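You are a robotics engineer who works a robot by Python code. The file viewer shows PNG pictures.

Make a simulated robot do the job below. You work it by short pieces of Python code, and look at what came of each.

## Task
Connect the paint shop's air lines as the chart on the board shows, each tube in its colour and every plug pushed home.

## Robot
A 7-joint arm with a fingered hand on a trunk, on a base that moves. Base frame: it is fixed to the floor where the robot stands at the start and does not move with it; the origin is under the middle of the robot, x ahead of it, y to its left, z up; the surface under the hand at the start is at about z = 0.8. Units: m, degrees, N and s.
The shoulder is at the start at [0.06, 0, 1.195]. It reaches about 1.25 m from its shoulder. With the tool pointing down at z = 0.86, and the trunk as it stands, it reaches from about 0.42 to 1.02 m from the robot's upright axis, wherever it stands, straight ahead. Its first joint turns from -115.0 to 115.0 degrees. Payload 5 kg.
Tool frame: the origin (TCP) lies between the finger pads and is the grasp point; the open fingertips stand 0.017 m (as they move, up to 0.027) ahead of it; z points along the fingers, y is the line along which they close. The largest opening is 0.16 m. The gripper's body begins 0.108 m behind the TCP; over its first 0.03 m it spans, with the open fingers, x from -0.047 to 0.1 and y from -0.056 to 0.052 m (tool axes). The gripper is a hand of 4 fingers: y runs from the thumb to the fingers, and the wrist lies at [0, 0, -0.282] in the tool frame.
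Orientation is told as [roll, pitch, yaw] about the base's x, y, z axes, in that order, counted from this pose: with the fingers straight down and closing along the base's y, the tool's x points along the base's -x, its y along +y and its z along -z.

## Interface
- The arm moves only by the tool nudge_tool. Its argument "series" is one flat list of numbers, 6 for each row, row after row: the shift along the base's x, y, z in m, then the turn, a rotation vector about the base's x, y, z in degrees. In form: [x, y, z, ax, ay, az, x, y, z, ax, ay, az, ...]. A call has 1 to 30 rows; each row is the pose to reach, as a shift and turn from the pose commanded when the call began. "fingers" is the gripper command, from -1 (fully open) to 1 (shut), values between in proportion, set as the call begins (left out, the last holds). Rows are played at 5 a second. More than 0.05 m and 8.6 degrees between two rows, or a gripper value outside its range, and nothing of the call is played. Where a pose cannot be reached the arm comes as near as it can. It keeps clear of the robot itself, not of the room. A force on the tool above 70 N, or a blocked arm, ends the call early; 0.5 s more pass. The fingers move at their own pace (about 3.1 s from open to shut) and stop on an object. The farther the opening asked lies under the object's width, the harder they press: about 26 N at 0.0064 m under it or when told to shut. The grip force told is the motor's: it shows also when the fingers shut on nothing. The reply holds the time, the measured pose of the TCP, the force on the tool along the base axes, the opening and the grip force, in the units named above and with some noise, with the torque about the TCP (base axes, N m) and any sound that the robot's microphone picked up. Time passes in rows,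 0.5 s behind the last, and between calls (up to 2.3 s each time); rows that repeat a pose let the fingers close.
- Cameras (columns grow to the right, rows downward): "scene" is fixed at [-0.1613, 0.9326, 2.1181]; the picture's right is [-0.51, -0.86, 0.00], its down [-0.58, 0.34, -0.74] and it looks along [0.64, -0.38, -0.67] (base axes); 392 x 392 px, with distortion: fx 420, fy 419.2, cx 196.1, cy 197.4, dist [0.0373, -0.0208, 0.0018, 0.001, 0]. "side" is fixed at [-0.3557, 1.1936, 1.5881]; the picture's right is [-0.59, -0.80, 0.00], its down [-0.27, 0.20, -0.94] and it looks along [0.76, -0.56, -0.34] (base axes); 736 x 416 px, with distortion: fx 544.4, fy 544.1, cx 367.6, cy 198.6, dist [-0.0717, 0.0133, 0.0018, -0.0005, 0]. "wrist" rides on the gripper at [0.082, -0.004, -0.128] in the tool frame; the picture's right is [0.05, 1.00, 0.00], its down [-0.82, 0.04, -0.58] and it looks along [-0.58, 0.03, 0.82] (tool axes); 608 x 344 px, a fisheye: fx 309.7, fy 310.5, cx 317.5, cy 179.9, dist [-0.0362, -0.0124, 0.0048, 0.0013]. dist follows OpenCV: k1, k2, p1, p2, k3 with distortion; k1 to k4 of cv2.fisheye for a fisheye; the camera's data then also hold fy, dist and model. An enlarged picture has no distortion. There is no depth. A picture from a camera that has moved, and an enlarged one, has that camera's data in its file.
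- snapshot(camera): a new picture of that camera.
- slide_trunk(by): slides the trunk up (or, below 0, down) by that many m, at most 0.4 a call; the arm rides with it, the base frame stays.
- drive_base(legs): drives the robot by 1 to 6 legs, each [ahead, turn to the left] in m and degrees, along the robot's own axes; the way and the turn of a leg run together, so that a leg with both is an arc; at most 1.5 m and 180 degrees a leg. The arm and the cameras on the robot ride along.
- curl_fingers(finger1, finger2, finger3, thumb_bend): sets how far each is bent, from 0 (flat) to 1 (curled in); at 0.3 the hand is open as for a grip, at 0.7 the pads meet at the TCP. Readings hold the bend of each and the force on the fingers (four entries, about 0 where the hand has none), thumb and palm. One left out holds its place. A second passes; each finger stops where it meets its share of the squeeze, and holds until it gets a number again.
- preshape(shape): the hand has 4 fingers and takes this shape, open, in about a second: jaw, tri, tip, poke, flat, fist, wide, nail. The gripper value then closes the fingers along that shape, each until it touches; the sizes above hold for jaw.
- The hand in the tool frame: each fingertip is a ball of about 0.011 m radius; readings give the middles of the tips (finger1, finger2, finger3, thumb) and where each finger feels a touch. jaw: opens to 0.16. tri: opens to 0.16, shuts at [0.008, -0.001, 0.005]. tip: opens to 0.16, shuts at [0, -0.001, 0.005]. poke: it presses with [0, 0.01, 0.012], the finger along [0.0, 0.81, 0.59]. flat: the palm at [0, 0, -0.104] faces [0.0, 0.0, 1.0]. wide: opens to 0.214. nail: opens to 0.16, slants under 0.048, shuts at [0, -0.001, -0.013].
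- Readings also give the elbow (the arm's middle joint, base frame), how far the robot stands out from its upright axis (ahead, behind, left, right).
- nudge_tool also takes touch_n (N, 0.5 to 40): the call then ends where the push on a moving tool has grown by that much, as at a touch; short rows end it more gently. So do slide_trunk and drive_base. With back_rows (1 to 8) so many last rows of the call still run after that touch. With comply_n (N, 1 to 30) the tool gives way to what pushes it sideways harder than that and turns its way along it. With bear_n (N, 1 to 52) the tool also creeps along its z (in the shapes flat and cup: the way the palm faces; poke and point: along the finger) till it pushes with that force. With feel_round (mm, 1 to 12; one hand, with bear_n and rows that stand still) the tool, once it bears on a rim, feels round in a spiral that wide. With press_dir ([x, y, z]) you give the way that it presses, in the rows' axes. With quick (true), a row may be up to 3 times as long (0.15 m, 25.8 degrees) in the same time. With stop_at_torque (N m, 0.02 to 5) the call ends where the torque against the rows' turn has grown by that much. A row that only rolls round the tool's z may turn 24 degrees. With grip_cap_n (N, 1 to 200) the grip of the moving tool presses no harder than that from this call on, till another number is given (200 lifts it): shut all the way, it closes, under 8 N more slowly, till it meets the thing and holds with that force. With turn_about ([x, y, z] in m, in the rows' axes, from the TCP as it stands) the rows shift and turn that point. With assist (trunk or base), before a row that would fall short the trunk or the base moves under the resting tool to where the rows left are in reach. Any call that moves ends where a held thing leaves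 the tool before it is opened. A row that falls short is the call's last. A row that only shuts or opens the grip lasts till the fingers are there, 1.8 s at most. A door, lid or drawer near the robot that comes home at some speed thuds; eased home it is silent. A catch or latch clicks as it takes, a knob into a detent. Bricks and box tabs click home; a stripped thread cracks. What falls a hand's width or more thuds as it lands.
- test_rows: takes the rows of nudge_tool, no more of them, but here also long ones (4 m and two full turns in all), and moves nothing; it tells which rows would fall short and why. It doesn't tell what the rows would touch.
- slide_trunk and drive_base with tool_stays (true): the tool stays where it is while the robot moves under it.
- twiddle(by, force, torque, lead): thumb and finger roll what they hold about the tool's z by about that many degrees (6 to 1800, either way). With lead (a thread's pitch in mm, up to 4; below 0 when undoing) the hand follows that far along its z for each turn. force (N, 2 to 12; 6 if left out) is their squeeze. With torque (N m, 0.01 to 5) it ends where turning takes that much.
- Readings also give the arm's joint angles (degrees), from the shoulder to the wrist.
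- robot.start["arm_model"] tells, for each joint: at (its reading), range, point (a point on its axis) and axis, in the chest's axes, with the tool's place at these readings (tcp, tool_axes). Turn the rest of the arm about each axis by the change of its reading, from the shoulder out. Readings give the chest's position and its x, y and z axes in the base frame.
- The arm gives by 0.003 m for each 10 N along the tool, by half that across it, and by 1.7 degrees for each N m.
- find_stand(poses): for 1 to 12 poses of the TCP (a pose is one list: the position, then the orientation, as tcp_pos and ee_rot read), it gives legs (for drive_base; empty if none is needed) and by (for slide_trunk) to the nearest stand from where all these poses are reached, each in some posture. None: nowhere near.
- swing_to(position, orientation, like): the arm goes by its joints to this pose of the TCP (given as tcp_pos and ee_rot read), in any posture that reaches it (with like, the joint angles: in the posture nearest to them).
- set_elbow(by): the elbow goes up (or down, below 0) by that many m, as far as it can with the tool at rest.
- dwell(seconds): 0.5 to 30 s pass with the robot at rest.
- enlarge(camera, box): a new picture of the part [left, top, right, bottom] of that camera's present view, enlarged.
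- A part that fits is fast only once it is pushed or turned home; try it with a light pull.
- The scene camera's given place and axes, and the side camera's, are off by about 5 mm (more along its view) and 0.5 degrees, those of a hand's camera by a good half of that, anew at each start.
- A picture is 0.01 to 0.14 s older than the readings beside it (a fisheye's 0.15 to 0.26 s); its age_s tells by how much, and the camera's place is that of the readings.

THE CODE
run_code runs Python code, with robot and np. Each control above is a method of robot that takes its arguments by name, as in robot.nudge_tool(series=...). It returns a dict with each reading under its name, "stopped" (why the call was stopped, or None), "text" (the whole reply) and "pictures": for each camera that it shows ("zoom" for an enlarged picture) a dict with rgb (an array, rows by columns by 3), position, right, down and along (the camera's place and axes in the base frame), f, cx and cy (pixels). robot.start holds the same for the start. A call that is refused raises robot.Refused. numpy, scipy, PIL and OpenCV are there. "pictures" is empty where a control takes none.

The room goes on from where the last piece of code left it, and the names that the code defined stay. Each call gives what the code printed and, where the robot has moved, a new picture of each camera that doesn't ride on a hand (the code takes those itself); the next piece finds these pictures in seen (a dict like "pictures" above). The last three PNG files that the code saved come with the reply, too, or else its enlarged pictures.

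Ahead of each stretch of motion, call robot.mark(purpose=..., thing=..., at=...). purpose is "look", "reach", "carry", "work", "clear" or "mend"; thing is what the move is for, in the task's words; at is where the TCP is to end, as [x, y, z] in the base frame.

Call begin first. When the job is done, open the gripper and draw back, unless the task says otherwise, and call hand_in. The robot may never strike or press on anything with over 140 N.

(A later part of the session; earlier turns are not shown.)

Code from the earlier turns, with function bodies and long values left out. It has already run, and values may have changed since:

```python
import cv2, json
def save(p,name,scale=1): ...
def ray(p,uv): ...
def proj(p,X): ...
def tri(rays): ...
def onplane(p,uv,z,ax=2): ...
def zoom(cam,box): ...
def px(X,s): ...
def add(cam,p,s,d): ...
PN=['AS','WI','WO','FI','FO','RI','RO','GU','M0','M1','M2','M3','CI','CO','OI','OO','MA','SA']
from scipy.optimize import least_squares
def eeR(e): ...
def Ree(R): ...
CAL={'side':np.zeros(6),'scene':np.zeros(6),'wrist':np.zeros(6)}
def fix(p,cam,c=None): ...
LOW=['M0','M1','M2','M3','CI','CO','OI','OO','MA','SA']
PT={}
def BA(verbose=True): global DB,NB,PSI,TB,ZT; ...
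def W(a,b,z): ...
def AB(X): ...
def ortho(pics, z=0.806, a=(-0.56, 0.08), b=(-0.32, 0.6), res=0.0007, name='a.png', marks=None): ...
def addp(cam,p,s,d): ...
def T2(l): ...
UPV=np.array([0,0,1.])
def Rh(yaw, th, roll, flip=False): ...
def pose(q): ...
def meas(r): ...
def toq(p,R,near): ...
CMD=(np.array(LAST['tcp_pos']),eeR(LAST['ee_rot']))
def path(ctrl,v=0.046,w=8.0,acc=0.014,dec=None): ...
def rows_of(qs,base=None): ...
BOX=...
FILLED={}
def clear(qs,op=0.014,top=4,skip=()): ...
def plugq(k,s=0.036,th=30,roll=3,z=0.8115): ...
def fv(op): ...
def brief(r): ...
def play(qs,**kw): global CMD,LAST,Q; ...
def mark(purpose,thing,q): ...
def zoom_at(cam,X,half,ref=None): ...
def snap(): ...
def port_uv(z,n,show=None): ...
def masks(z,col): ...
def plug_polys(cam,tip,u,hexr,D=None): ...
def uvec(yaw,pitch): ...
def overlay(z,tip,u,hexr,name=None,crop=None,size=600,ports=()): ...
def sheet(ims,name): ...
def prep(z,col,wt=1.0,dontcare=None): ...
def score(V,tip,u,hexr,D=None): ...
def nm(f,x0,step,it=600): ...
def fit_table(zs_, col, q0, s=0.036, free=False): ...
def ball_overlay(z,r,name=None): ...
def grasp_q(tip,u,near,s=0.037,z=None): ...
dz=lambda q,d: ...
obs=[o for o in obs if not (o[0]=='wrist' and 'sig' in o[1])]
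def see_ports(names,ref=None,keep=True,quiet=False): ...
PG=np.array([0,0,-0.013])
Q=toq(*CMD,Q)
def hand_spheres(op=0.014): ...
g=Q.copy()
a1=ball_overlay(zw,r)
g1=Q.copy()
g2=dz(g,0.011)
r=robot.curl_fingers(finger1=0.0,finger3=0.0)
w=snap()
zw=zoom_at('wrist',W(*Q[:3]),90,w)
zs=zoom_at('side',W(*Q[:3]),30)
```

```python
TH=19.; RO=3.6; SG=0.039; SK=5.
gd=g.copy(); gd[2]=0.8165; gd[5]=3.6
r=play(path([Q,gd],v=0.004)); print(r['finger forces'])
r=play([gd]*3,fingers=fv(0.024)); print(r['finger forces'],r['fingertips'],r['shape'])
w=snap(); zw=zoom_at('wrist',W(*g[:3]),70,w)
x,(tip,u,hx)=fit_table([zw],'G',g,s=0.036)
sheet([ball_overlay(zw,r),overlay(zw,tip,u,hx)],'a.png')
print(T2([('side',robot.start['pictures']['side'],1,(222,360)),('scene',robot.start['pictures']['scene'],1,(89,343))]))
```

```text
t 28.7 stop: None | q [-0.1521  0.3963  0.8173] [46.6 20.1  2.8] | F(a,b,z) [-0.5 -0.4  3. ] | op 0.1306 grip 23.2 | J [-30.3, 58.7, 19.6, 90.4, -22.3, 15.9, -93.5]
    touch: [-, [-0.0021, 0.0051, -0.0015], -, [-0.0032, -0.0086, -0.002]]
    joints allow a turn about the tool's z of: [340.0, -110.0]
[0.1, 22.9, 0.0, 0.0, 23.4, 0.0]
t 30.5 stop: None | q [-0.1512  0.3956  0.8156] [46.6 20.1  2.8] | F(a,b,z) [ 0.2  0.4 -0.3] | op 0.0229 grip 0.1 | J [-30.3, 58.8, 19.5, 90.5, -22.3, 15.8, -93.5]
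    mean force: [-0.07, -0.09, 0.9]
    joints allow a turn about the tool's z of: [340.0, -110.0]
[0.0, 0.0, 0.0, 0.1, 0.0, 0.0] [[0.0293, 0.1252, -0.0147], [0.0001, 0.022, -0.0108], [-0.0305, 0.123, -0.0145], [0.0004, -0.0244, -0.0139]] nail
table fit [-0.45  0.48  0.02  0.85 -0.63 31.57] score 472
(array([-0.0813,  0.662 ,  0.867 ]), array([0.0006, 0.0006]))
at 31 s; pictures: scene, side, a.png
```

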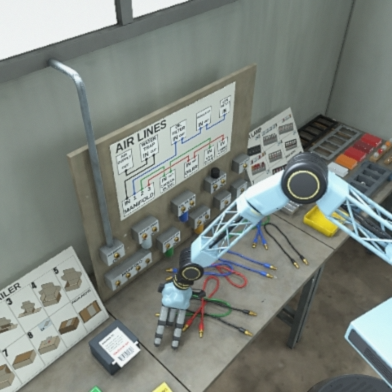

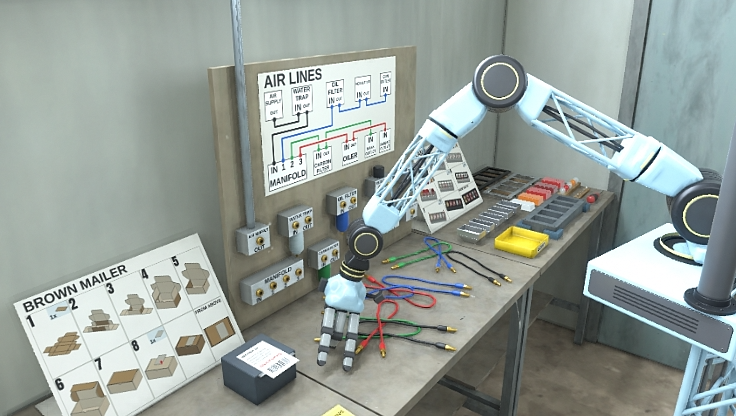

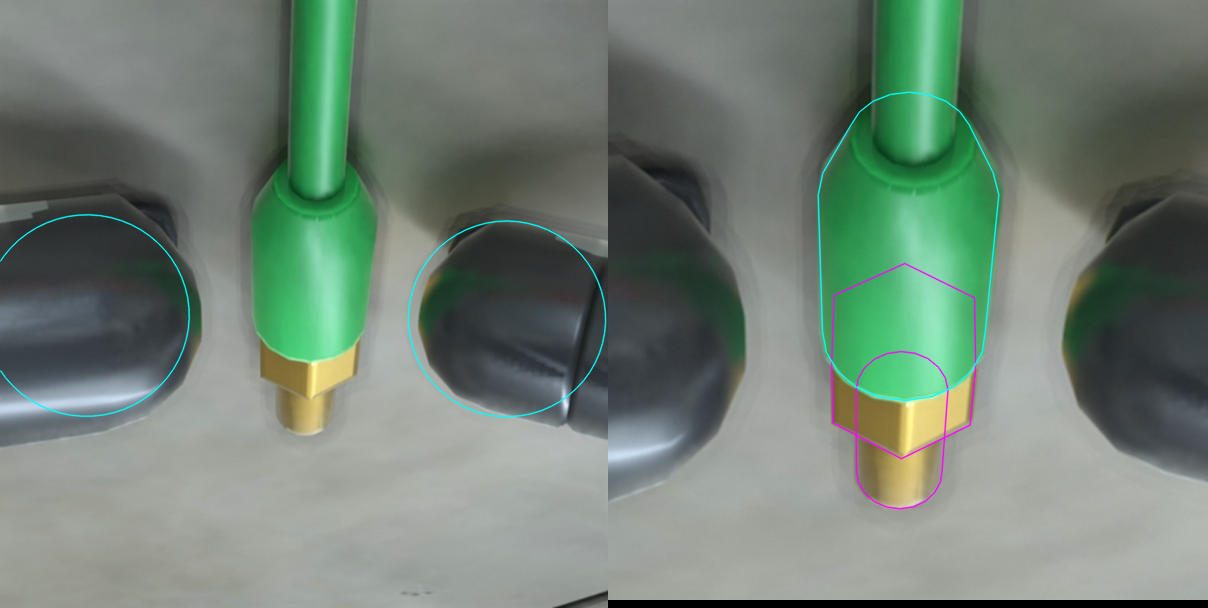

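```python
BOX['parcel']=(-0.20,-0.03,0.535,0.70,0.8,0.87)
g=grasp_q(tip,u,46,s=SG,z=0.8122); g[3]+=SK
mark('reach','plug of a green tube',g)
r=play(path([Q,dz(g,0.003),g],v=0.002,w=3,acc=0.002)); print(r['finger forces'],r['fingertips'])
r=play([g]*4,fingers=fv(0.001)); print(r['finger forces'],r['fingertips'])
w=snap(); zw=zoom_at('wrist',W(*g[:3]),80,w); save(dict(rgb=ball_overlay(zw,r)),'a.png')
```

```text
t 31.6 stop: None | q [-0.1536  0.393   0.8135] [52.7 19.3  2.9] | F(a,b,z) [0.8 0.6 4. ] | op 0.0232 grip 0.1 | J [-27.2, 60.1, 23.4, 89.6, -24.5, 18.5, -99.3]
    touch: [-, -, -, [0.0074, -0.0241, -0.0034]]
    joints allow a turn about the tool's z of: [340.0, -100.0]
[0.1, 0.1, 0.0, 0.0, 4.6, 0.1] [[0.0293, 0.1252, -0.0147], [0.0001, 0.022, -0.0108], [-0.0305, 0.123, -0.0145], [-0.0002, -0.024, -0.0144]]
t 33.7 stop: None | q [-0.1551  0.3948  0.8124] [52.6 19.1  3.6] | F(a,b,z) [-1.2  1.1  5.9] | op 0.0046 grip 26.3 | J [-26.6, 60.4, 24.2, 89.2, -24.2, 19.5, -99.7]
    mean force: [0.55, -0.03, 4.97]
    touch: [[0.0331, 0.1181, -0.0019], [-0.0015, 0.0045, -0.0057], -, [-0.0034, -0.009, -0.005]]
    joints allow a turn about the tool's z of: [340.0, -100.0]
[4.0, 20.7, 0.1, 0.0, 22.8, 0.1] [[0.0297, 0.1191, -0.0102], [0.0002, 0.0112, -0.0128], [-0.0298, 0.0982, 0.0041], [-0.0008, -0.0186, -0.0146]]
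at 34 s; pictures: scene, side, a.png
```

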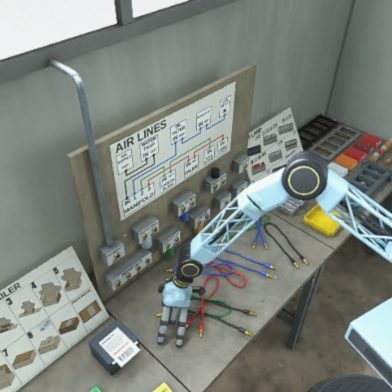

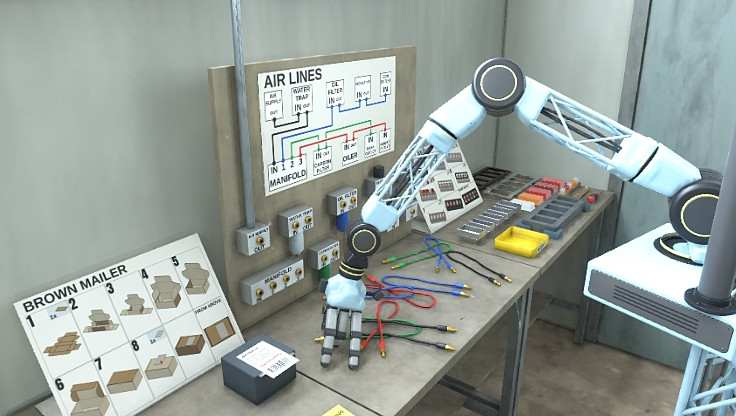

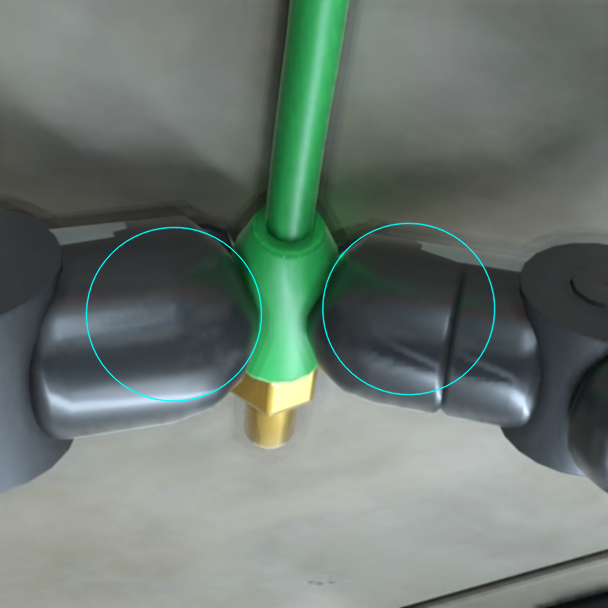

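```python
def dont(z,r,ports=(),grow=0.0):
    p,R=meas(r); cam=fix(z,z['cam']); m=np.zeros(z['rgb'].shape[:2],np.uint8)
    def ball(X,rad):
        d=X-cam['position']; zz=d@cam['along']
        if zz<0.02: return None
        a=np.linspace(0,2*np.pi,16,endpoint=False); dn=d/np.linalg.norm(d); e1=np.cross(dn,UPV); e1/=np.linalg.norm(e1); e2=np.cross(dn,e1)
        return proj(cam,X+rad*(np.cos(a)[:,None]*e1+np.sin(a)[:,None]*e2))
    def caps(A,B,rad):
        a,b=ball(A,rad),ball(B,rad)
        if a is None or b is None: return
        cv2.fillConvexPoly(m,cv2.convexHull(np.clip(np.vstack([a,b]),-1e4,1e4).astype(np.int32)),1)
    ft=np.array(r['fingertips']); T=lambda v:p+R@np.array(v)
    for t,sg,rad in((ft[1],1,0.0112),(ft[3],-1,0.0125)):
        j1=t+[0,sg*0.024,-0.007]; j2=t+[0,sg*0.055,-0.037]
        caps(T(t+[0,sg*(rad-0.0112),0]),T(j1),rad+grow)
        if z['cam']!='wrist': caps(T(j1),T(j2),0.016+grow); caps(T(j2),T([0,sg*0.04,-0.11]),0.016+grow)
    if z['cam']!='wrist':
        for t in(ft[0],ft[2]): 
            mid=(t+[t[0],0.04,-0.11])/2+[0,0.004+(0.124-t[1])*0.45,0]
            caps(T(t),T(mid),0.0145+grow); caps(T(mid),T([t[0],0.04,-0.11]),0.016+grow)
        caps(T([0,0,-0.14]),T([0,0,-0.15]),0.065)
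    a=np.linspace(0,2*np.pi,24)
    for n in ports:
        ring=0.0100*(np.cos(a)[:,None]*TB+np.sin(a)[:,None]*UPV)
        cv2.fillConvexPoly(m,cv2.convexHull(proj(cam,np.vstack([PT[n]+ring,PT[n]+ring+0.009*NB])).astype(np.int32)),1)
    return m.astype(np.float32)
def fit_hand(zs_,col,r,ih,ports=(),name='a.png',wts=(1,0.5,0.3),show=True):
    # ih=(tip,u,hex) in the tool frame, the first guess
    p,R=meas(r); V=[]
    for z in zs_:
        dc=dont(z,r,ports,0.0003 if z['cam']=='wrist' else 0.001)
        V.append(prep(z,col,dict(zip(('wrist','side','scene'),wts))[z['cam']],dc))
    t0,u0,h0=ih; e1=np.array([0,1.,0]); e1=e1-u0*(e1@u0); e1/=np.linalg.norm(e1); e2=np.cross(u0,e1); c0=t0-u0*SG
    def un_t(x):
        u=u0+np.radians(x[3])*e1+np.radians(x[4])*e2; u/=np.linalg.norm(u)
        return c0+(x[0]*u0+x[1]*e1+x[2]*e2)/1e3+u*SG,u
    def un(x):
        t,u=un_t(x); return p+R@t,R@u,np.radians(x[5])
    def f(x):
        t,u=un_t(x); v=PG-t; v=v-u*(v@u); dep=v@e2*1e3   # pinch above the axis
        return -score(V,*un(x))+0.5*(dep-7.3)**2
    best=min((nm(f,[0,0,0,0,pp,h],[2,1,1,3,4,15]) for h,pp in((h0,0),(h0+30,0),(h0,8))),key=lambda r:r.fun); best=nm(f,best.x,[.7,.4,.4,1,1,8])
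    t,u=un_t(best.x); v=PG-t; s=-(v@u); v=v-u*(v@u)
    print('in hand: s %.1f depth %.1f side %.1f | lean %.1f skew %.1f | score %.0f'%(s*1e3,v@e2*1e3,v@e1*1e3,np.degrees(np.arctan2(u[2],-u[0])),-np.degrees(np.arcsin(u[1])),-best.fun), best.x.round(1))
    T,U,H=un(best.x)
    if show: sheet([overlay(z,T,U,H,size=520 if z['cam']=='wrist' else 400,ports=ports) for z in zs_],name)
    return (t,u,best.x[5]%60),(T,U,H)
def ih_nominal(s=None,th=None,sk=0.,dep=0.0073):
    s=s or SG; t=np.radians(th or TH); u=np.array([-np.cos(t),-np.sin(np.radians(sk)),np.sin(t)]); u/=np.linalg.norm(u)
    return PG+u*s+dep*np.array([np.sin(t),0,np.cos(t)]),u,30.
def q_port(n,ih,D,roll,off=(0,0)):
    t,u,_=ih
    o=least_squares(lambda x:Rh(x[0],x[1],roll)@u-NB,[0,20]).x; R=Rh(o[0],o[1],roll)
    tipw=PT[n]-NB*D+TB*off[0]+UPV*off[1]
    return np.r_[AB(tipw-R@(t-PG)),o,roll]
IH,_=fit_hand([zw],'G',r,ih_nominal(sk=3))
pre=q_port('M2',IH,0.030,12); home=q_port('M2',IH,-0.0155,12); print(pre,home); print(clear(home,skip=('M2',)))
```

```text
in hand: s 43.5 depth 7.3 side 4.6 | lean 17.2 skew 2.2 | score 341 [ 4.8 -4.5  0.1  0.8  1.8 38.8]
[-0.0735  0.3811  0.9242  2.209  17.6479 12.    ] [-0.028   0.3811  0.9242  2.209  17.6479 12.    ]
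f3-man 12@0, th-portM3 15@0, body-portWI 16@0, thtip-portM3 17@0
at 34 s; pictures: a.png
```

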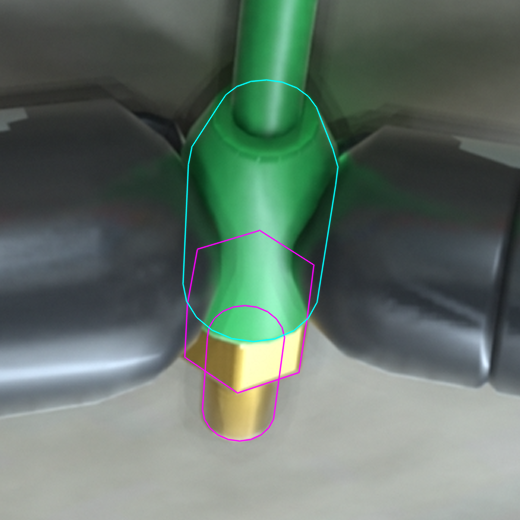

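```python
mark('carry','plug of a green tube',home)
qs=path([Q,dz(Q,0.04),pre+[-0.04,0,0,8,0,0],pre],v=0.03,w=7,acc=0.007); print(len(qs),clear(qs[3:]))
r=play(qs)
r=robot.curl_fingers(finger1=0.0,finger3=0.0); LAST=r; brief(r); print(r['finger forces'],r['fingertips'])
def look_port(n,col,ih,cams=('wrist','side','scene'),name='a.png',show=True):
    w=snap(); p,R=meas(LAST); X=p+R@(ih[0]-ih[1]*0.012)
    zs_=[zoom_at(c,X,{'wrist':85,'side':34,'scene':20}[c],w if c=='wrist' else None) for c in cams]
    return w,zs_,fit_hand(zs_,col,LAST,ih,ports=(n,),name=name,show=show)
w=snap(); save(w,'b.png',1.5); see_ports(PN,w,quiet=True); BA(); Q=toq(*CMD,Q)
w,zs_,(IH,(T,U,H))=look_port('M2','G',IH)
```

```text
12 f3-parcel 26@0
t 36.6 stop: None | q [-0.0726  0.3823  0.9229] [ 2.7 17.9 11.2] | F(a,b,z) [-0.5  0.3 -0.8] | op 0.0021 grip 26.6 | J [-37.6, 52.3, 7.7, 82.8, -7.5, 24.6, -59.5]
    touch: [-, [-0.0022, 0.0048, -0.0054], -, [-0.0028, -0.0097, -0.0053]]
    joints allow a turn about the tool's z of: [280.0, -150.0]
t 37.5 stop: None | q [-0.0726  0.3822  0.9228] [ 2.8 17.9 11.2] | F(a,b,z) [-0.2 -0.1 -0.9] | op 0.1271 grip 21.4 | J [-37.6, 52.3, 7.7, 82.8, -7.5, 24.6, -59.5]
    mean force: [-0.02, -0.23, -0.81]
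    touch: [-, [-0.0036, 0.0044, -0.0052], -, [-0.0033, -0.0088, -0.0049]]
[0.0, 21.6, 0.1, 0.1, 21.3, 0.0] [[0.0301, 0.1217, -0.0127], [0.0004, 0.0117, -0.0106], [-0.03, 0.1214, -0.0133], [0.0007, -0.0173, -0.0135]]
M1 off mm [-2.12 -0.8 ] r 4.48 err 0.02 sc 78 ok
M2 off mm [-1.57 -0.95] r 4.48 err 0.03 sc 72 ok
M3 off mm [-1.56 -1.09] r 4.46 err 0.03 sc 78 ok
CI off mm [-0.7  -0.93] r 4.42 err 0.03 sc 90 ok
CO off mm [-0.39 -0.94] r 4.37 err 0.05 sc 86 ok
psi 16.206306540257415 d,zl,zu,zt [0.9077 0.9151 1.0498 0.8003]
side [ 1.1983  1.3823 -2.4923] [ 0.0052  0.0689 -0.0143]
scene [-1.1579  0.7192 -3.0698] [ 0.2413  0.1635 -0.5582]
wrist [ 5.1743 -2.4397 -3.8602] [ 0.0485 -0.0257  0.0298]
side 11 rms 0.23 max M3 0.52
side 12 rms 0.17 max WI 0.49
wrist 8 rms 0.17 max GU 0.54
wrist 7 rms 0.2 max WI 0.44
scene 9 rms 0.15 max CI 0.26
scene 11 rms 0.18 max OO 0.49
scene 4 rms 0.23 max T3 0.35
scene 1 rms 0.07 max T4 0.1
side 4 rms 0.14 max T3 0.25
side 1 rms 0.04 max T4 0.05
wrist 5 rms 0.13 max T2 0.28
wrist 1 rms 0.55 max M3 0.71
wrist 1 rms 1.66 max M1 2.34
wrist 1 rms 0.84 max M2 1.16
wrist 1 rms 2.0 max M3 2.21
wrist 1 rms 0.14 max CI 0.19
wrist 1 rms 0.1 max CO 0.14
sd [0.0017 0.0007 0.0017 0.0016 0.0019 0.0008 0.0013 0.0016]
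in hand: s 35.8 depth 8.4 side -1.2 | lean 12.8 skew 1.1 | score 351 [-7.   5.8 -1.3  1.1  4.4 44. ]
at 38 s; pictures: scene, side, b.png, a.png
```

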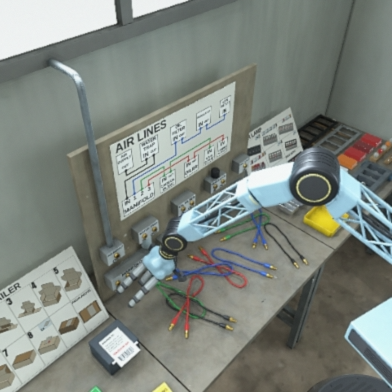

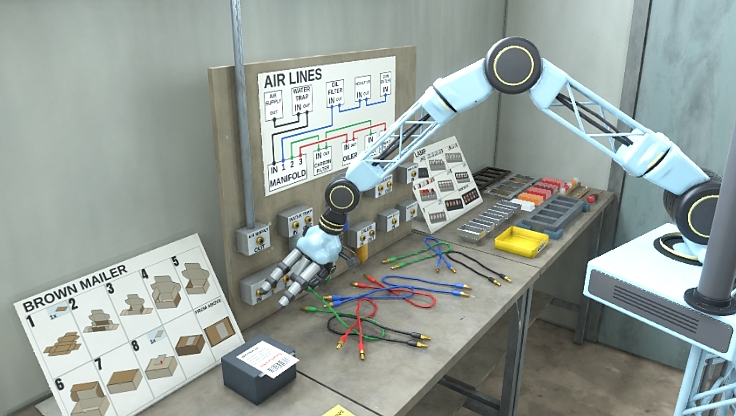

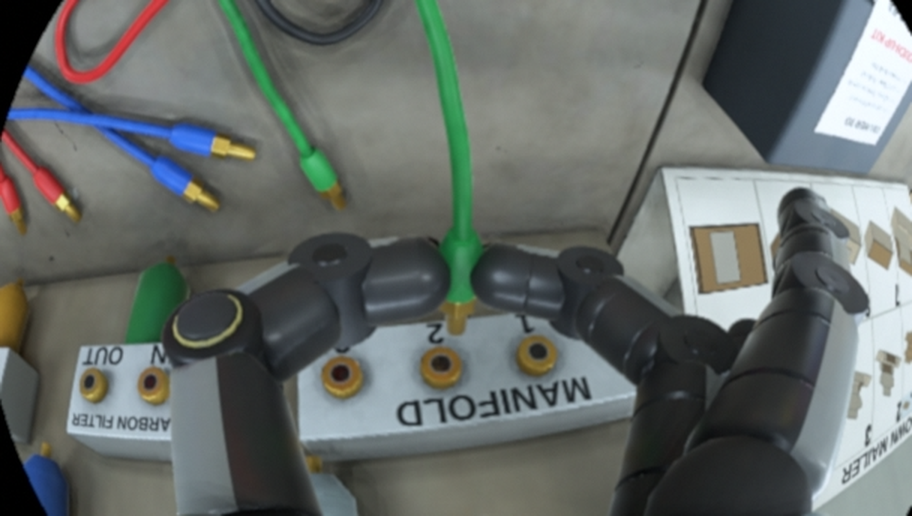

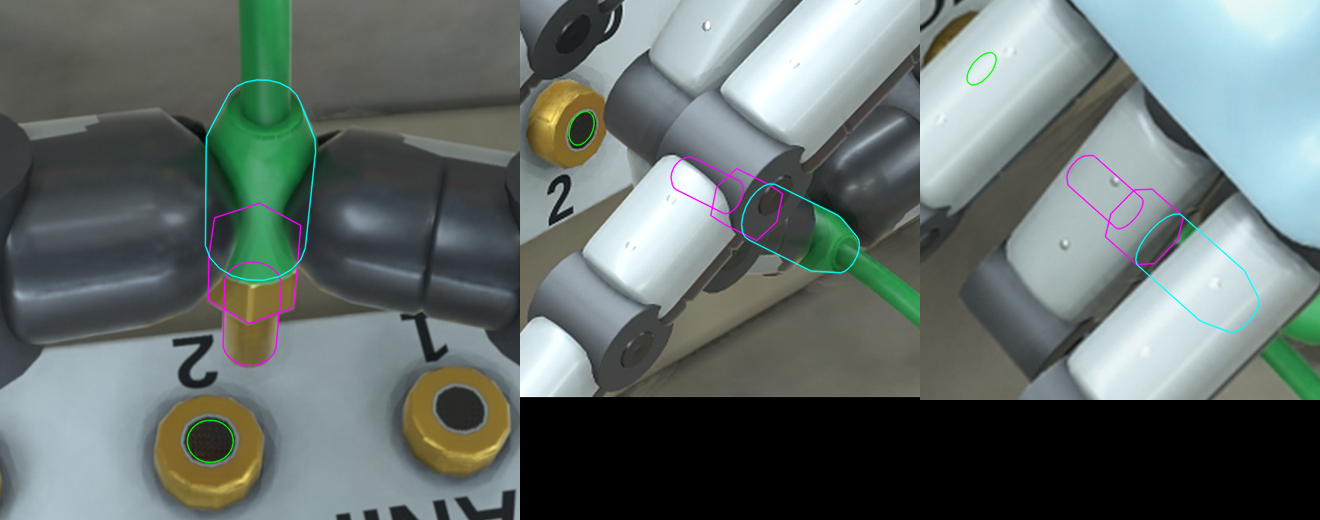

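```python
def BA(verbose=True):
    global NB,TB,DB,ZT,PSI,Q
    names=sorted(set(o[2] for o in obs)); idx={n:i for i,n in enumerate(names)}
    groups={}
    for c,p,k,uv in obs: groups.setdefault(id(p),[c,p,[],[]]); groups[id(p)][2].append(idx[k]); groups[id(p)][3].append(uv)
    key=lambda p:tuple(np.round(p['position'],4))
    wp=sorted(set(key(p) for c,p,_,_ in groups.values() if c=='wrist')); nP=3*len(names)
    x0=np.concatenate([CAL['side'],CAL['scene'],CAL['wrist'],[np.radians(PSI),DB,0.915,1.05,ZT]]+[PT[n] for n in names]+[np.zeros(6*len(wp))])
    def res(x):
        C={'side':x[0:6],'scene':x[6:12],'wrist':x[12:18]}
        psi,d,zl,zu,zt=x[18:23]; P=x[23:23+nP].reshape(-1,3); E=x[23+nP:].reshape(-1,6); r=[]
        for c,p,ii,uv in groups.values():
            cc=C[c]+(E[wp.index(key(p))] if c=='wrist' else 0)
            e=np.atleast_2d(proj(fix(p,c,cc),P[ii]))-np.array(uv); r.append(e.ravel()/(p['f']*0.0005 if 'sig' in p else 0.5))
        for c,s in (('side',1),('scene',1),('wrist',0.55)):
            r.append(C[c][:3]/(np.array([0.003,0.003,0.005])*s)); r.append(C[c][3:]/np.radians(0.35*s))
        r.append((C['wrist'][:2]-[0.0018,-0.0023])/0.0004); r.append((E/np.r_[[0.0008]*3,[np.radians(0.1)]*3]).ravel()); r.append([(zt-0.7998)/0.0005])
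        n=np.array([np.cos(psi),np.sin(psi),0])
        for k in names:
            X=P[idx[k]]
            if k in PN: r.append([(X@n-d)/0.0001,(X[2]-(zl if k in LOW else zu))/0.0001])
            elif k[0]=='T': r.append([(X[2]-zt)/0.0003])
        return np.concatenate(r)
    s=least_squares(res,x0,x_scale=0.001,loss='soft_l1',f_scale=3.0); x=s.x
    CAL['side'],CAL['scene'],CAL['wrist']=x[0:6],x[6:12],x[12:18]
    for n in names: PT[n]=x[23:23+nP].reshape(-1,3)[idx[n]]
    PSI=np.degrees(x[18]); NB=np.array([np.cos(x[18]),np.sin(x[18]),0]); TB=np.array([-NB[1],NB[0],0]); DB=x[19]; ZT=x[22]; Q=toq(*CMD,Q)
    if verbose:
        print('psi %.2f'%PSI,'d,zl,zu,zt',x[19:23],'wrist',CAL['wrist'][:3]*1e3,np.degrees(CAL['wrist'][3:]))
        E=x[23+nP:].reshape(-1,6); print('per picture mm',np.round(E[:,:3]*1e3,1).tolist())
BA()
def register(w,zs_):
    # shift this wrist picture so that it agrees with the ports; returns the shift in the world
    L=[]
    for n in PN:
        u,v=proj(fix(w,'wrist'),PT[n])
        if not(12<u<596 and 12<v<332) or (PT[n]-w['position'])@w['along']<0.02 or np.linalg.norm(PT[n]-w['position'])>0.36 or n in FILLED: continue
        z=zoom_at('wrist',PT[n],45,w); uv,off,rad,err,sc=port_uv(z,n)
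        if 4.1<rad<4.7 and err<0.09 and sc>30: L.append((n,z,uv))
    def res(e): return np.concatenate([(proj(fix(z,'wrist',CAL['wrist']+e),PT[n])-uv)/(z['f']*0.0005) for n,z,uv in L]+[e/np.r_[[0.0015]*3,[np.radians(0.12)]*3]])
    s=least_squares(res,np.zeros(6),x_scale=1e-3,loss='soft_l1',f_scale=2); e=s.x
    print('reg',[l[0] for l in L],'mm',(e[:3]*1e3).round(1),'deg',np.degrees(e[3:]).round(2),'res %.1f'%(np.abs(s.fun[:-6]).max() if L else -1))
    return e,L
def look_port(n,col,ih,name='a.png',keep=True,wts=(1,0.6,0.3)):
    w=snap(); p,R=meas(LAST); X=p+R@(ih[0]-ih[1]*0.012)
    zs_=[zoom_at(c,X,{'wrist':85,'side':34,'scene':20}[c],w if c=='wrist' else None) for c in('wrist','side','scene')]
    e,L=register(w,zs_); c0=CAL['wrist'].copy()
    a,b=fix(w,'wrist',c0),fix(w,'wrist',c0+e)
    Am=np.stack([a['right'],a['down'],a['along']],1); Bm=np.stack([b['right'],b['down'],b['along']],1); dR=Bm@Am.T
    p2=b['position']+dR@(p-a['position']); R2=dR@R     # the tool as the ports see it
    r2=dict(LAST); r2['tcp_pos']=p2; r2['ee_rot']=Ree(R2)
    CAL['wrist']=c0+e
    try: ih,(T,U,H)=fit_hand(zs_,col,r2,ih,ports=(n,),name=name,wts=wts)
    finally: CAL['wrist']=c0
    d=T-PT[n]; print('tip from port (a,b,z) mm',np.round([d@NB*1e3,d@TB*1e3,d[2]*1e3],1),'yaw %.1f pitch %.1f'%(np.degrees(np.arcsin(U@TB)),np.degrees(np.arcsin(U[2]))))
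    if keep:
        for m,z,uv in L:
            zz={k:v for k,v in z.items() if k!='rgb'}; zz['sig']=1; obs.append(('wrist',zz,m,uv))
    # the plug in the frame of the COMMANDED tool pose, as the ports see it
    pc,Rc=CMD
    return ih,(Rc.T@(T-pc),Rc.T@U,ih[2])
IH,IC=look_port('M2','G',IH,keep=False)
```

```text
psi 16.10 d,zl,zu,zt [0.908  0.915  1.0496 0.7998] wrist [ 1.7712 -2.2441 -3.6548] [ 0.0254 -0.02    0.1181]
per picture mm [[0.1, 0.1, 0.3], [-0.4, -0.6, -0.1], [0.6, 0.3, -0.5]]
reg ['M1', 'M2', 'M3', 'CI', 'CO'] mm [ 0.7  0.4 -0.5] deg [-0.01  0.01 -0.  ] res 0.3
in hand: s 37.3 depth 8.9 side 2.1 | lean 12.9 skew 0.9 | score 453 [  1.5  -3.3  -0.4   0.1  -0.1 102.4]
tip from port (a,b,z) mm [-35.6   4.7   2.6] yaw 0.9 pitch 4.7
at 38 s; pictures: a.png
```

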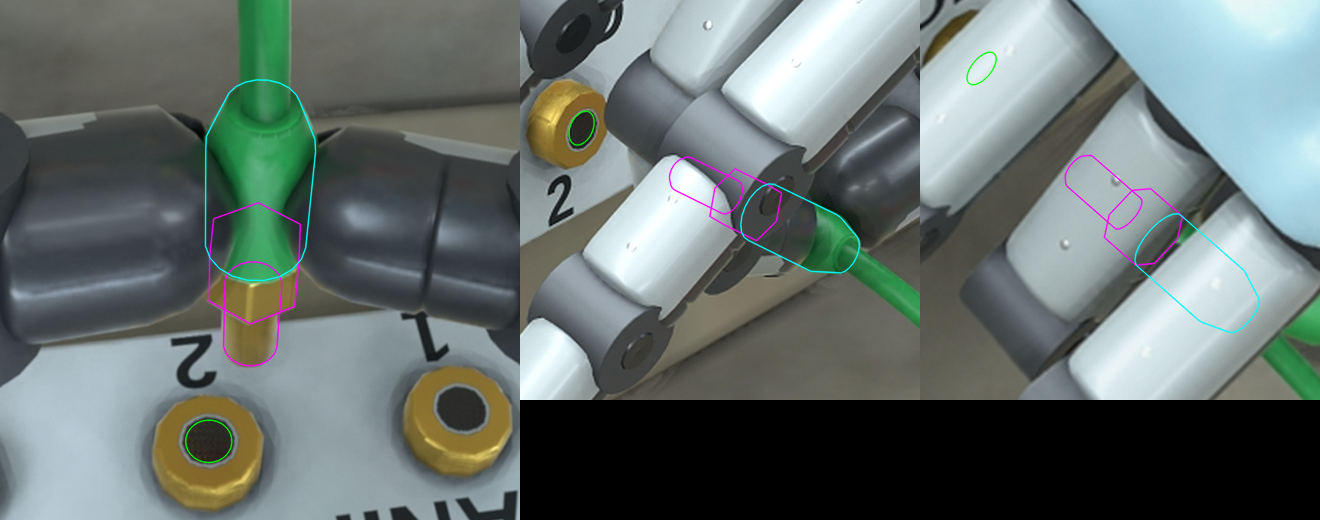

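```python
home=q_port('M2',IC,-0.0155,12); near=q_port('M2',IC,0.004,12); print(home,clear(home,skip=('M2',)))
PREV=(meas(LAST),CMD,IC)
def tip_now(r=None):
    (p0,R0_),(pc,Rc),ic=PREV; p,R=meas(r or LAST)
    T0=pc+Rc@ic[0]; U0=Rc@ic[1]; dR=R@R0_.T
    return p+dR@(T0-p0),dR@U0
def tip_say(n):
    T,U=tip_now(); d=T-PT[n]; o=np.array([d@NB,d@TB,d[2]]); print('   tip by readings mm',np.round(o*1e3,1),'yaw %.1f pitch %.1f'%(np.degrees(np.arcsin(U@TB)),np.degrees(np.arcsin(U[2])))); return o
qs=path([Q,near+[-0.012,0,0,0,0,0],near],v=0.008,w=2.5,acc=0.003)
r=play(qs+[near]); tip_say('M2')
w=snap(); X=PT['M2']-NB*0.008
zs_=[zoom_at(c,X,{'wrist':70,'side':34,'scene':20}[c],w if c=='wrist' else None) for c in('wrist','side','scene')]
T,U=tip_now(); sheet([overlay(z,T,U,np.radians(IH[2]),size=520 if z['cam']=='wrist' else 400,ports=('M2',)) for z in zs_],'a.png')
```

```text
[-0.0224  0.3773  0.9247  0.309  12.8756 12.    ] body-portWI 3@0, body-portWO 5@0, f3-man 5@0, body-blkWT 5@0
t 39.4 stop: None | q [-0.0407  0.3781  0.9231] [ 0.6 13.3 11.3] | F(a,b,z) [-1.2 -0.1 -0.5] | op 0.1302 grip 21.1 | J [-35.8, 56.4, 8.7, 73.1, -4.0, 34.1, -62.9]
    touch: [-, [-0.0025, 0.0049, -0.0052], -, [-0.0028, -0.0088, -0.0056]]
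    joints allow a turn about the tool's z of: [270.0, -140.0]
   tip by readings mm [-3.5 -0.5 -0.1] yaw -0.3 pitch 0.2
at 40 s; pictures: scene, side, a.png
```

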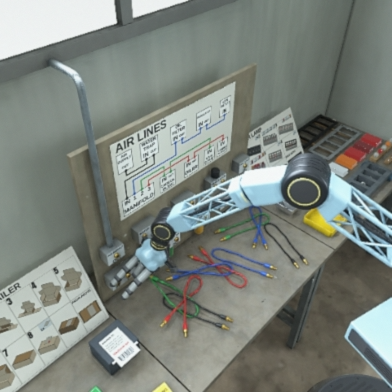

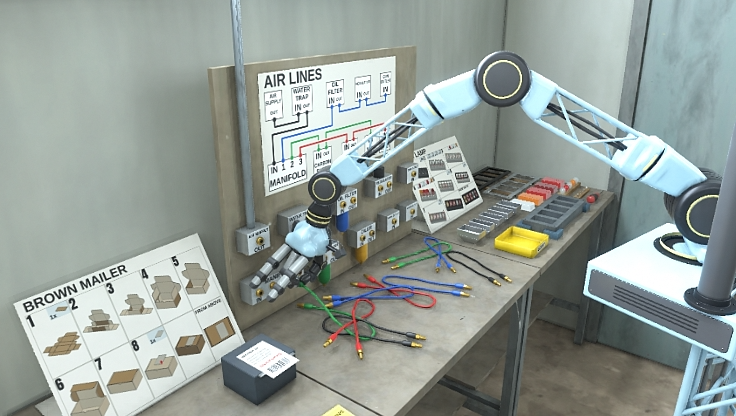

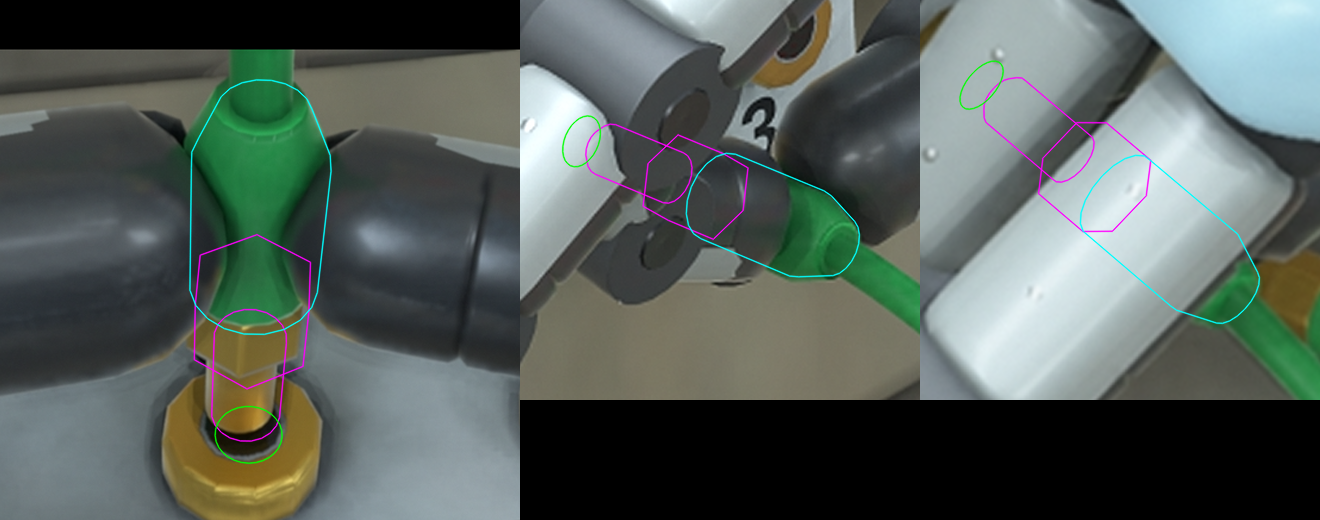

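```python
da=lambda q,d:q+np.array([d,0,0,0,0,0])
mark('work','plug of a green tube',home)
q0=Q+np.array([0,0.0005,0,0,0,0])
r=play([da(q0,0.0012*i) for i in range(1,17)],touch_n=5); tip_say('M2'); print(r['moment'],r['finger forces'])
def view(n,name='a.png',extra=()):
    w=snap(); X=PT[n]-NB*0.012
    zs_=[zoom_at(c,X,{'wrist':75,'side':34,'scene':20}[c],w if c=='wrist' else None) for c in('wrist','side')+tuple(extra)]
    T,U=tip_now(); sheet([overlay(z,T,U,np.radians(IH[2]),size=480 if z['cam']=='wrist' else 400,ports=(n,)) for z in zs_],name)
view('M2')
```

```text
t 42.3 stop: stopped in row 11: the force on the tool changed by as much as was asked; the commanded pose now lies on the row's line, as far along as the tool got | q [-0.0317  0.3801  0.9222] [ 0.6 13.3 11.3] | F(a,b,z) [ 2.1  0.7 -1.1] | op 0.1297 grip 22.1 | J [-35.5, 57.5, 8.9, 71.0, -4.1, 35.2, -63.2]
    touch: [-, [-0.003, 0.0039, -0.0052], -, [-0.0027, -0.0076, -0.0062]]
    joints allow a turn about the tool's z of: [270.0, -140.0]
    stopped in row 11: the force on the tool changed by as much as was asked; the commanded pose now lies on the row's line, as far along as the tool got
   tip by readings mm [ 5.5  1.6 -1. ] yaw -0.3 pitch 0.2
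[-0.04, 0.0, 0.04] [0.0, 22.5, 0.0, 0.1, 21.5, 0.1]
at 42 s; pictures: scene, side, a.png
```

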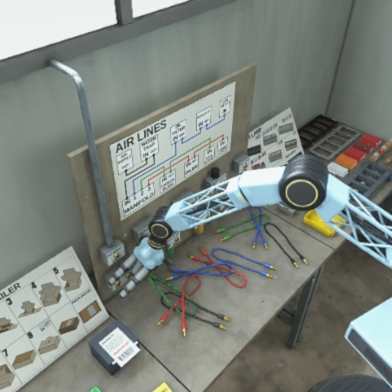

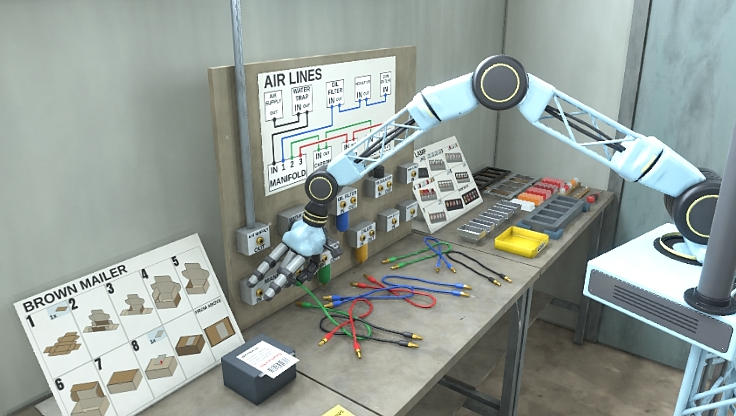

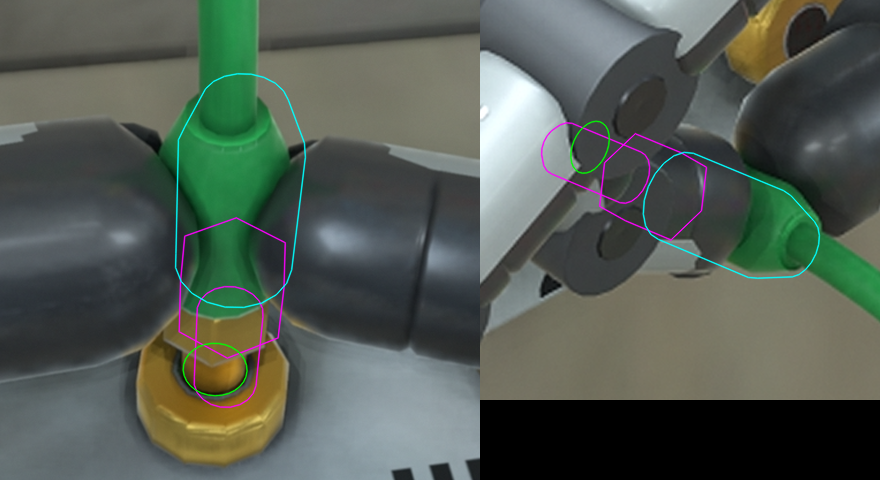

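```python
q0=Q+np.array([0,-0.001,0.0008,0,0,0])
r=play([da(q0,0.0012*i) for i in range(1,14)],touch_n=18); tip_say('M2'); print(r['moment'],r['finger forces'],r['fingertips'])
view('M2')
```

```text
t 45.3 stop: None | q [-0.0217  0.3787  0.9227] [ 0.6 13.  11.3] | F(a,b,z) [-12.9  -0.2  -3. ] | op 0.1297 grip 23.7 | J [-35.2, 58.8, 9.1, 68.2, -4.1, 37.0, -63.6]
    touch: [-, [-0.0029, 0.0045, -0.0051], -, [-0.003, -0.0082, -0.0062]]
    joints allow a turn about the tool's z of: [270.0, -130.0]
    heard: snap
   tip by readings mm [15.4  0.2 -0.7] yaw -0.3 pitch -0.1
[0.03, -0.05, -0.02] [0.0, 22.6, 0.0, 0.0, 23.8, 0.1] [[0.0299, 0.1248, -0.0149], [0.0004, 0.0117, -0.0106], [-0.0299, 0.125, -0.0157], [0.0007, -0.0173, -0.0135]]
at 45 s; pictures: scene, side, a.png
```

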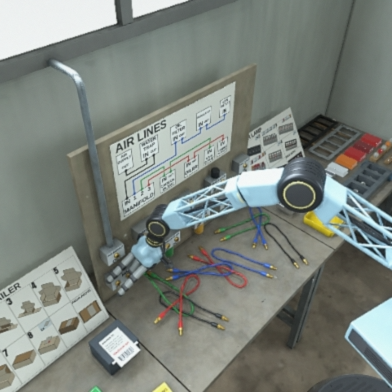

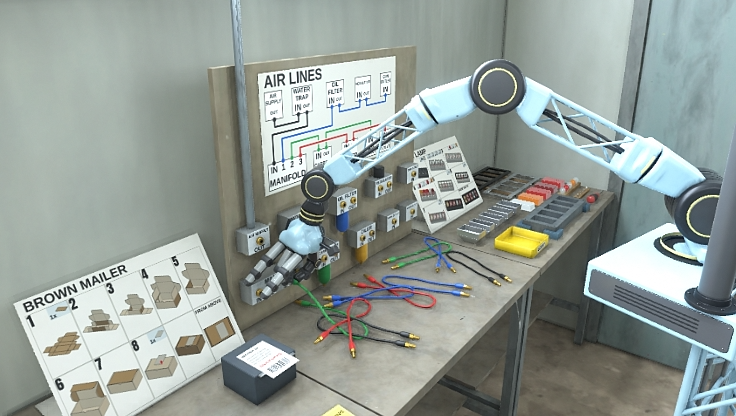

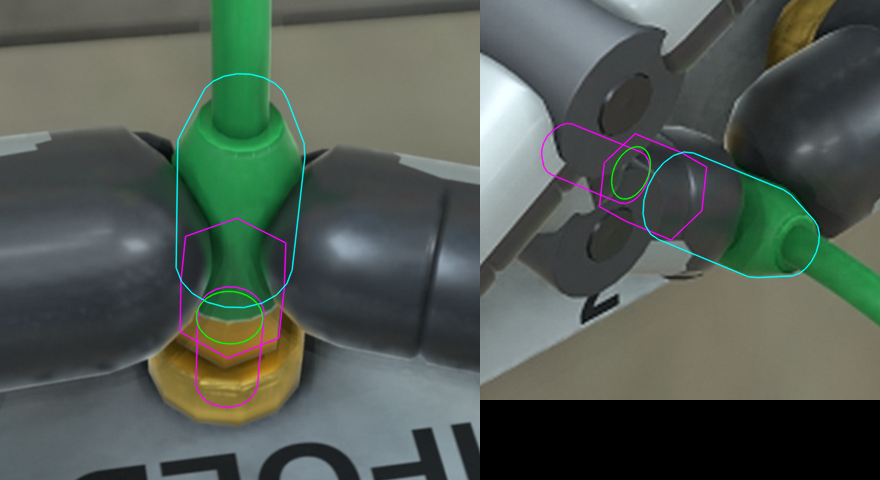

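```python
qh=Q.copy()
r=play([da(qh,-0.003),da(qh,-0.006),da(qh,-0.0085)]); tip_say('M2'); print(r['finger forces'])
FILLED['M2']='G'
def top(name='a.png',marks=None,cam='scene',a=(-0.50,0.06),b=(-0.32,0.58),res=0.0008):
    if cam=='scene': P=[('scene',zoom('scene',bx)) for bx in([110,180,330,392],[130,255,250,375],[200,195,320,315],[170,235,270,335])]
    else: P=[('side',zoom('side',bx)) for bx in([230,210,560,400],[260,280,470,400],[350,222,530,325])]
    ortho(P,name=name,marks=marks,a=a,b=b,res=res); return P
P=top('a.png',cam='side')
```

```text
t 46.3 stop: None | q [-0.0207  0.3786  0.9231] [ 0.6 13.2 11.4] | F(a,b,z) [ 8.4  3.5 -2.4] | op 0.1296 grip 22.3 | J [-35.2, 58.3, 9.1, 69.2, -4.2, 36.3, -63.6]
    touch: [-, [-0.0025, 0.0041, -0.0031], -, [-0.002, -0.0084, -0.0065]]
    joints allow a turn about the tool's z of: [270.0, -140.0]
   tip by readings mm [16.5  0.1 -0.1] yaw -0.3 pitch 0.1
[0.1, 23.8, 0.0, 0.0, 20.9, 0.0]
at 46 s; pictures: scene, side, a.png
```

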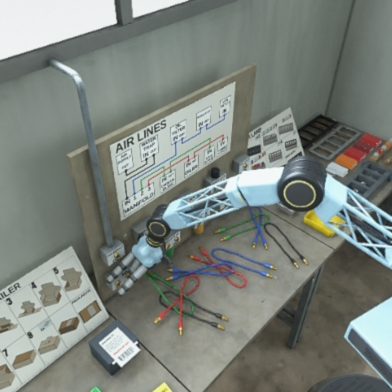

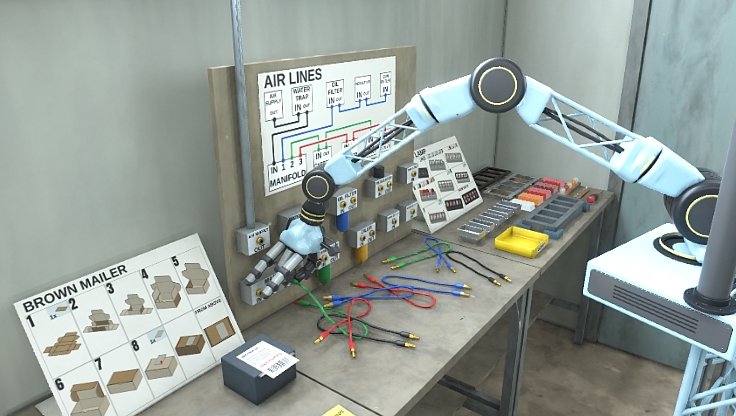

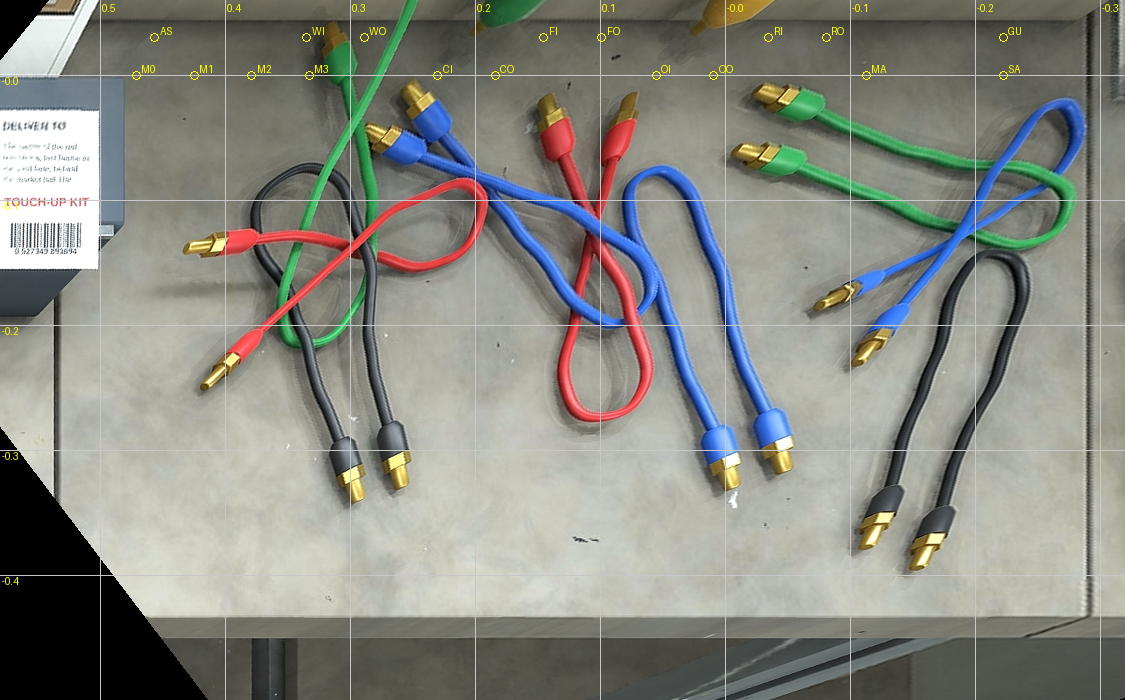

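```python
qr=da(Q,0.003)
up=qr+np.array([-0.012,-0.005,0.03,0,0,0]); away=np.array([-0.17,0.27,1.03,0,19,4])
mark('clear','plug of a green tube',away)
r=play([qr]*2+path([qr,up,away+[0.05,0.04,0,0,0,0],away],v=0.035,acc=0.008)+[away],fingers=fv(0.028))
w=snap(); save(w,'a.png',2)
save(zoom('side',[235,255,445,373]),'b.png',2)
save(zoom('scene',[120,240,250,370]),'c.png',2.5)
```

```text
t 49.5 stop: None | q [-0.1713  0.2682  1.0312] [-0.2 19.   4.4] | F(a,b,z) [-0.9 -0.8  0.4] | op 0.0258 grip 0.0 | J [-39.7, 32.5, 0.7, 104.7, -10.9, 24.2, -55.5]
    joints allow a turn about the tool's z of: [290.0, -160.0]
at 49 s; pictures: scene, side, a.png, b.png, c.png
```

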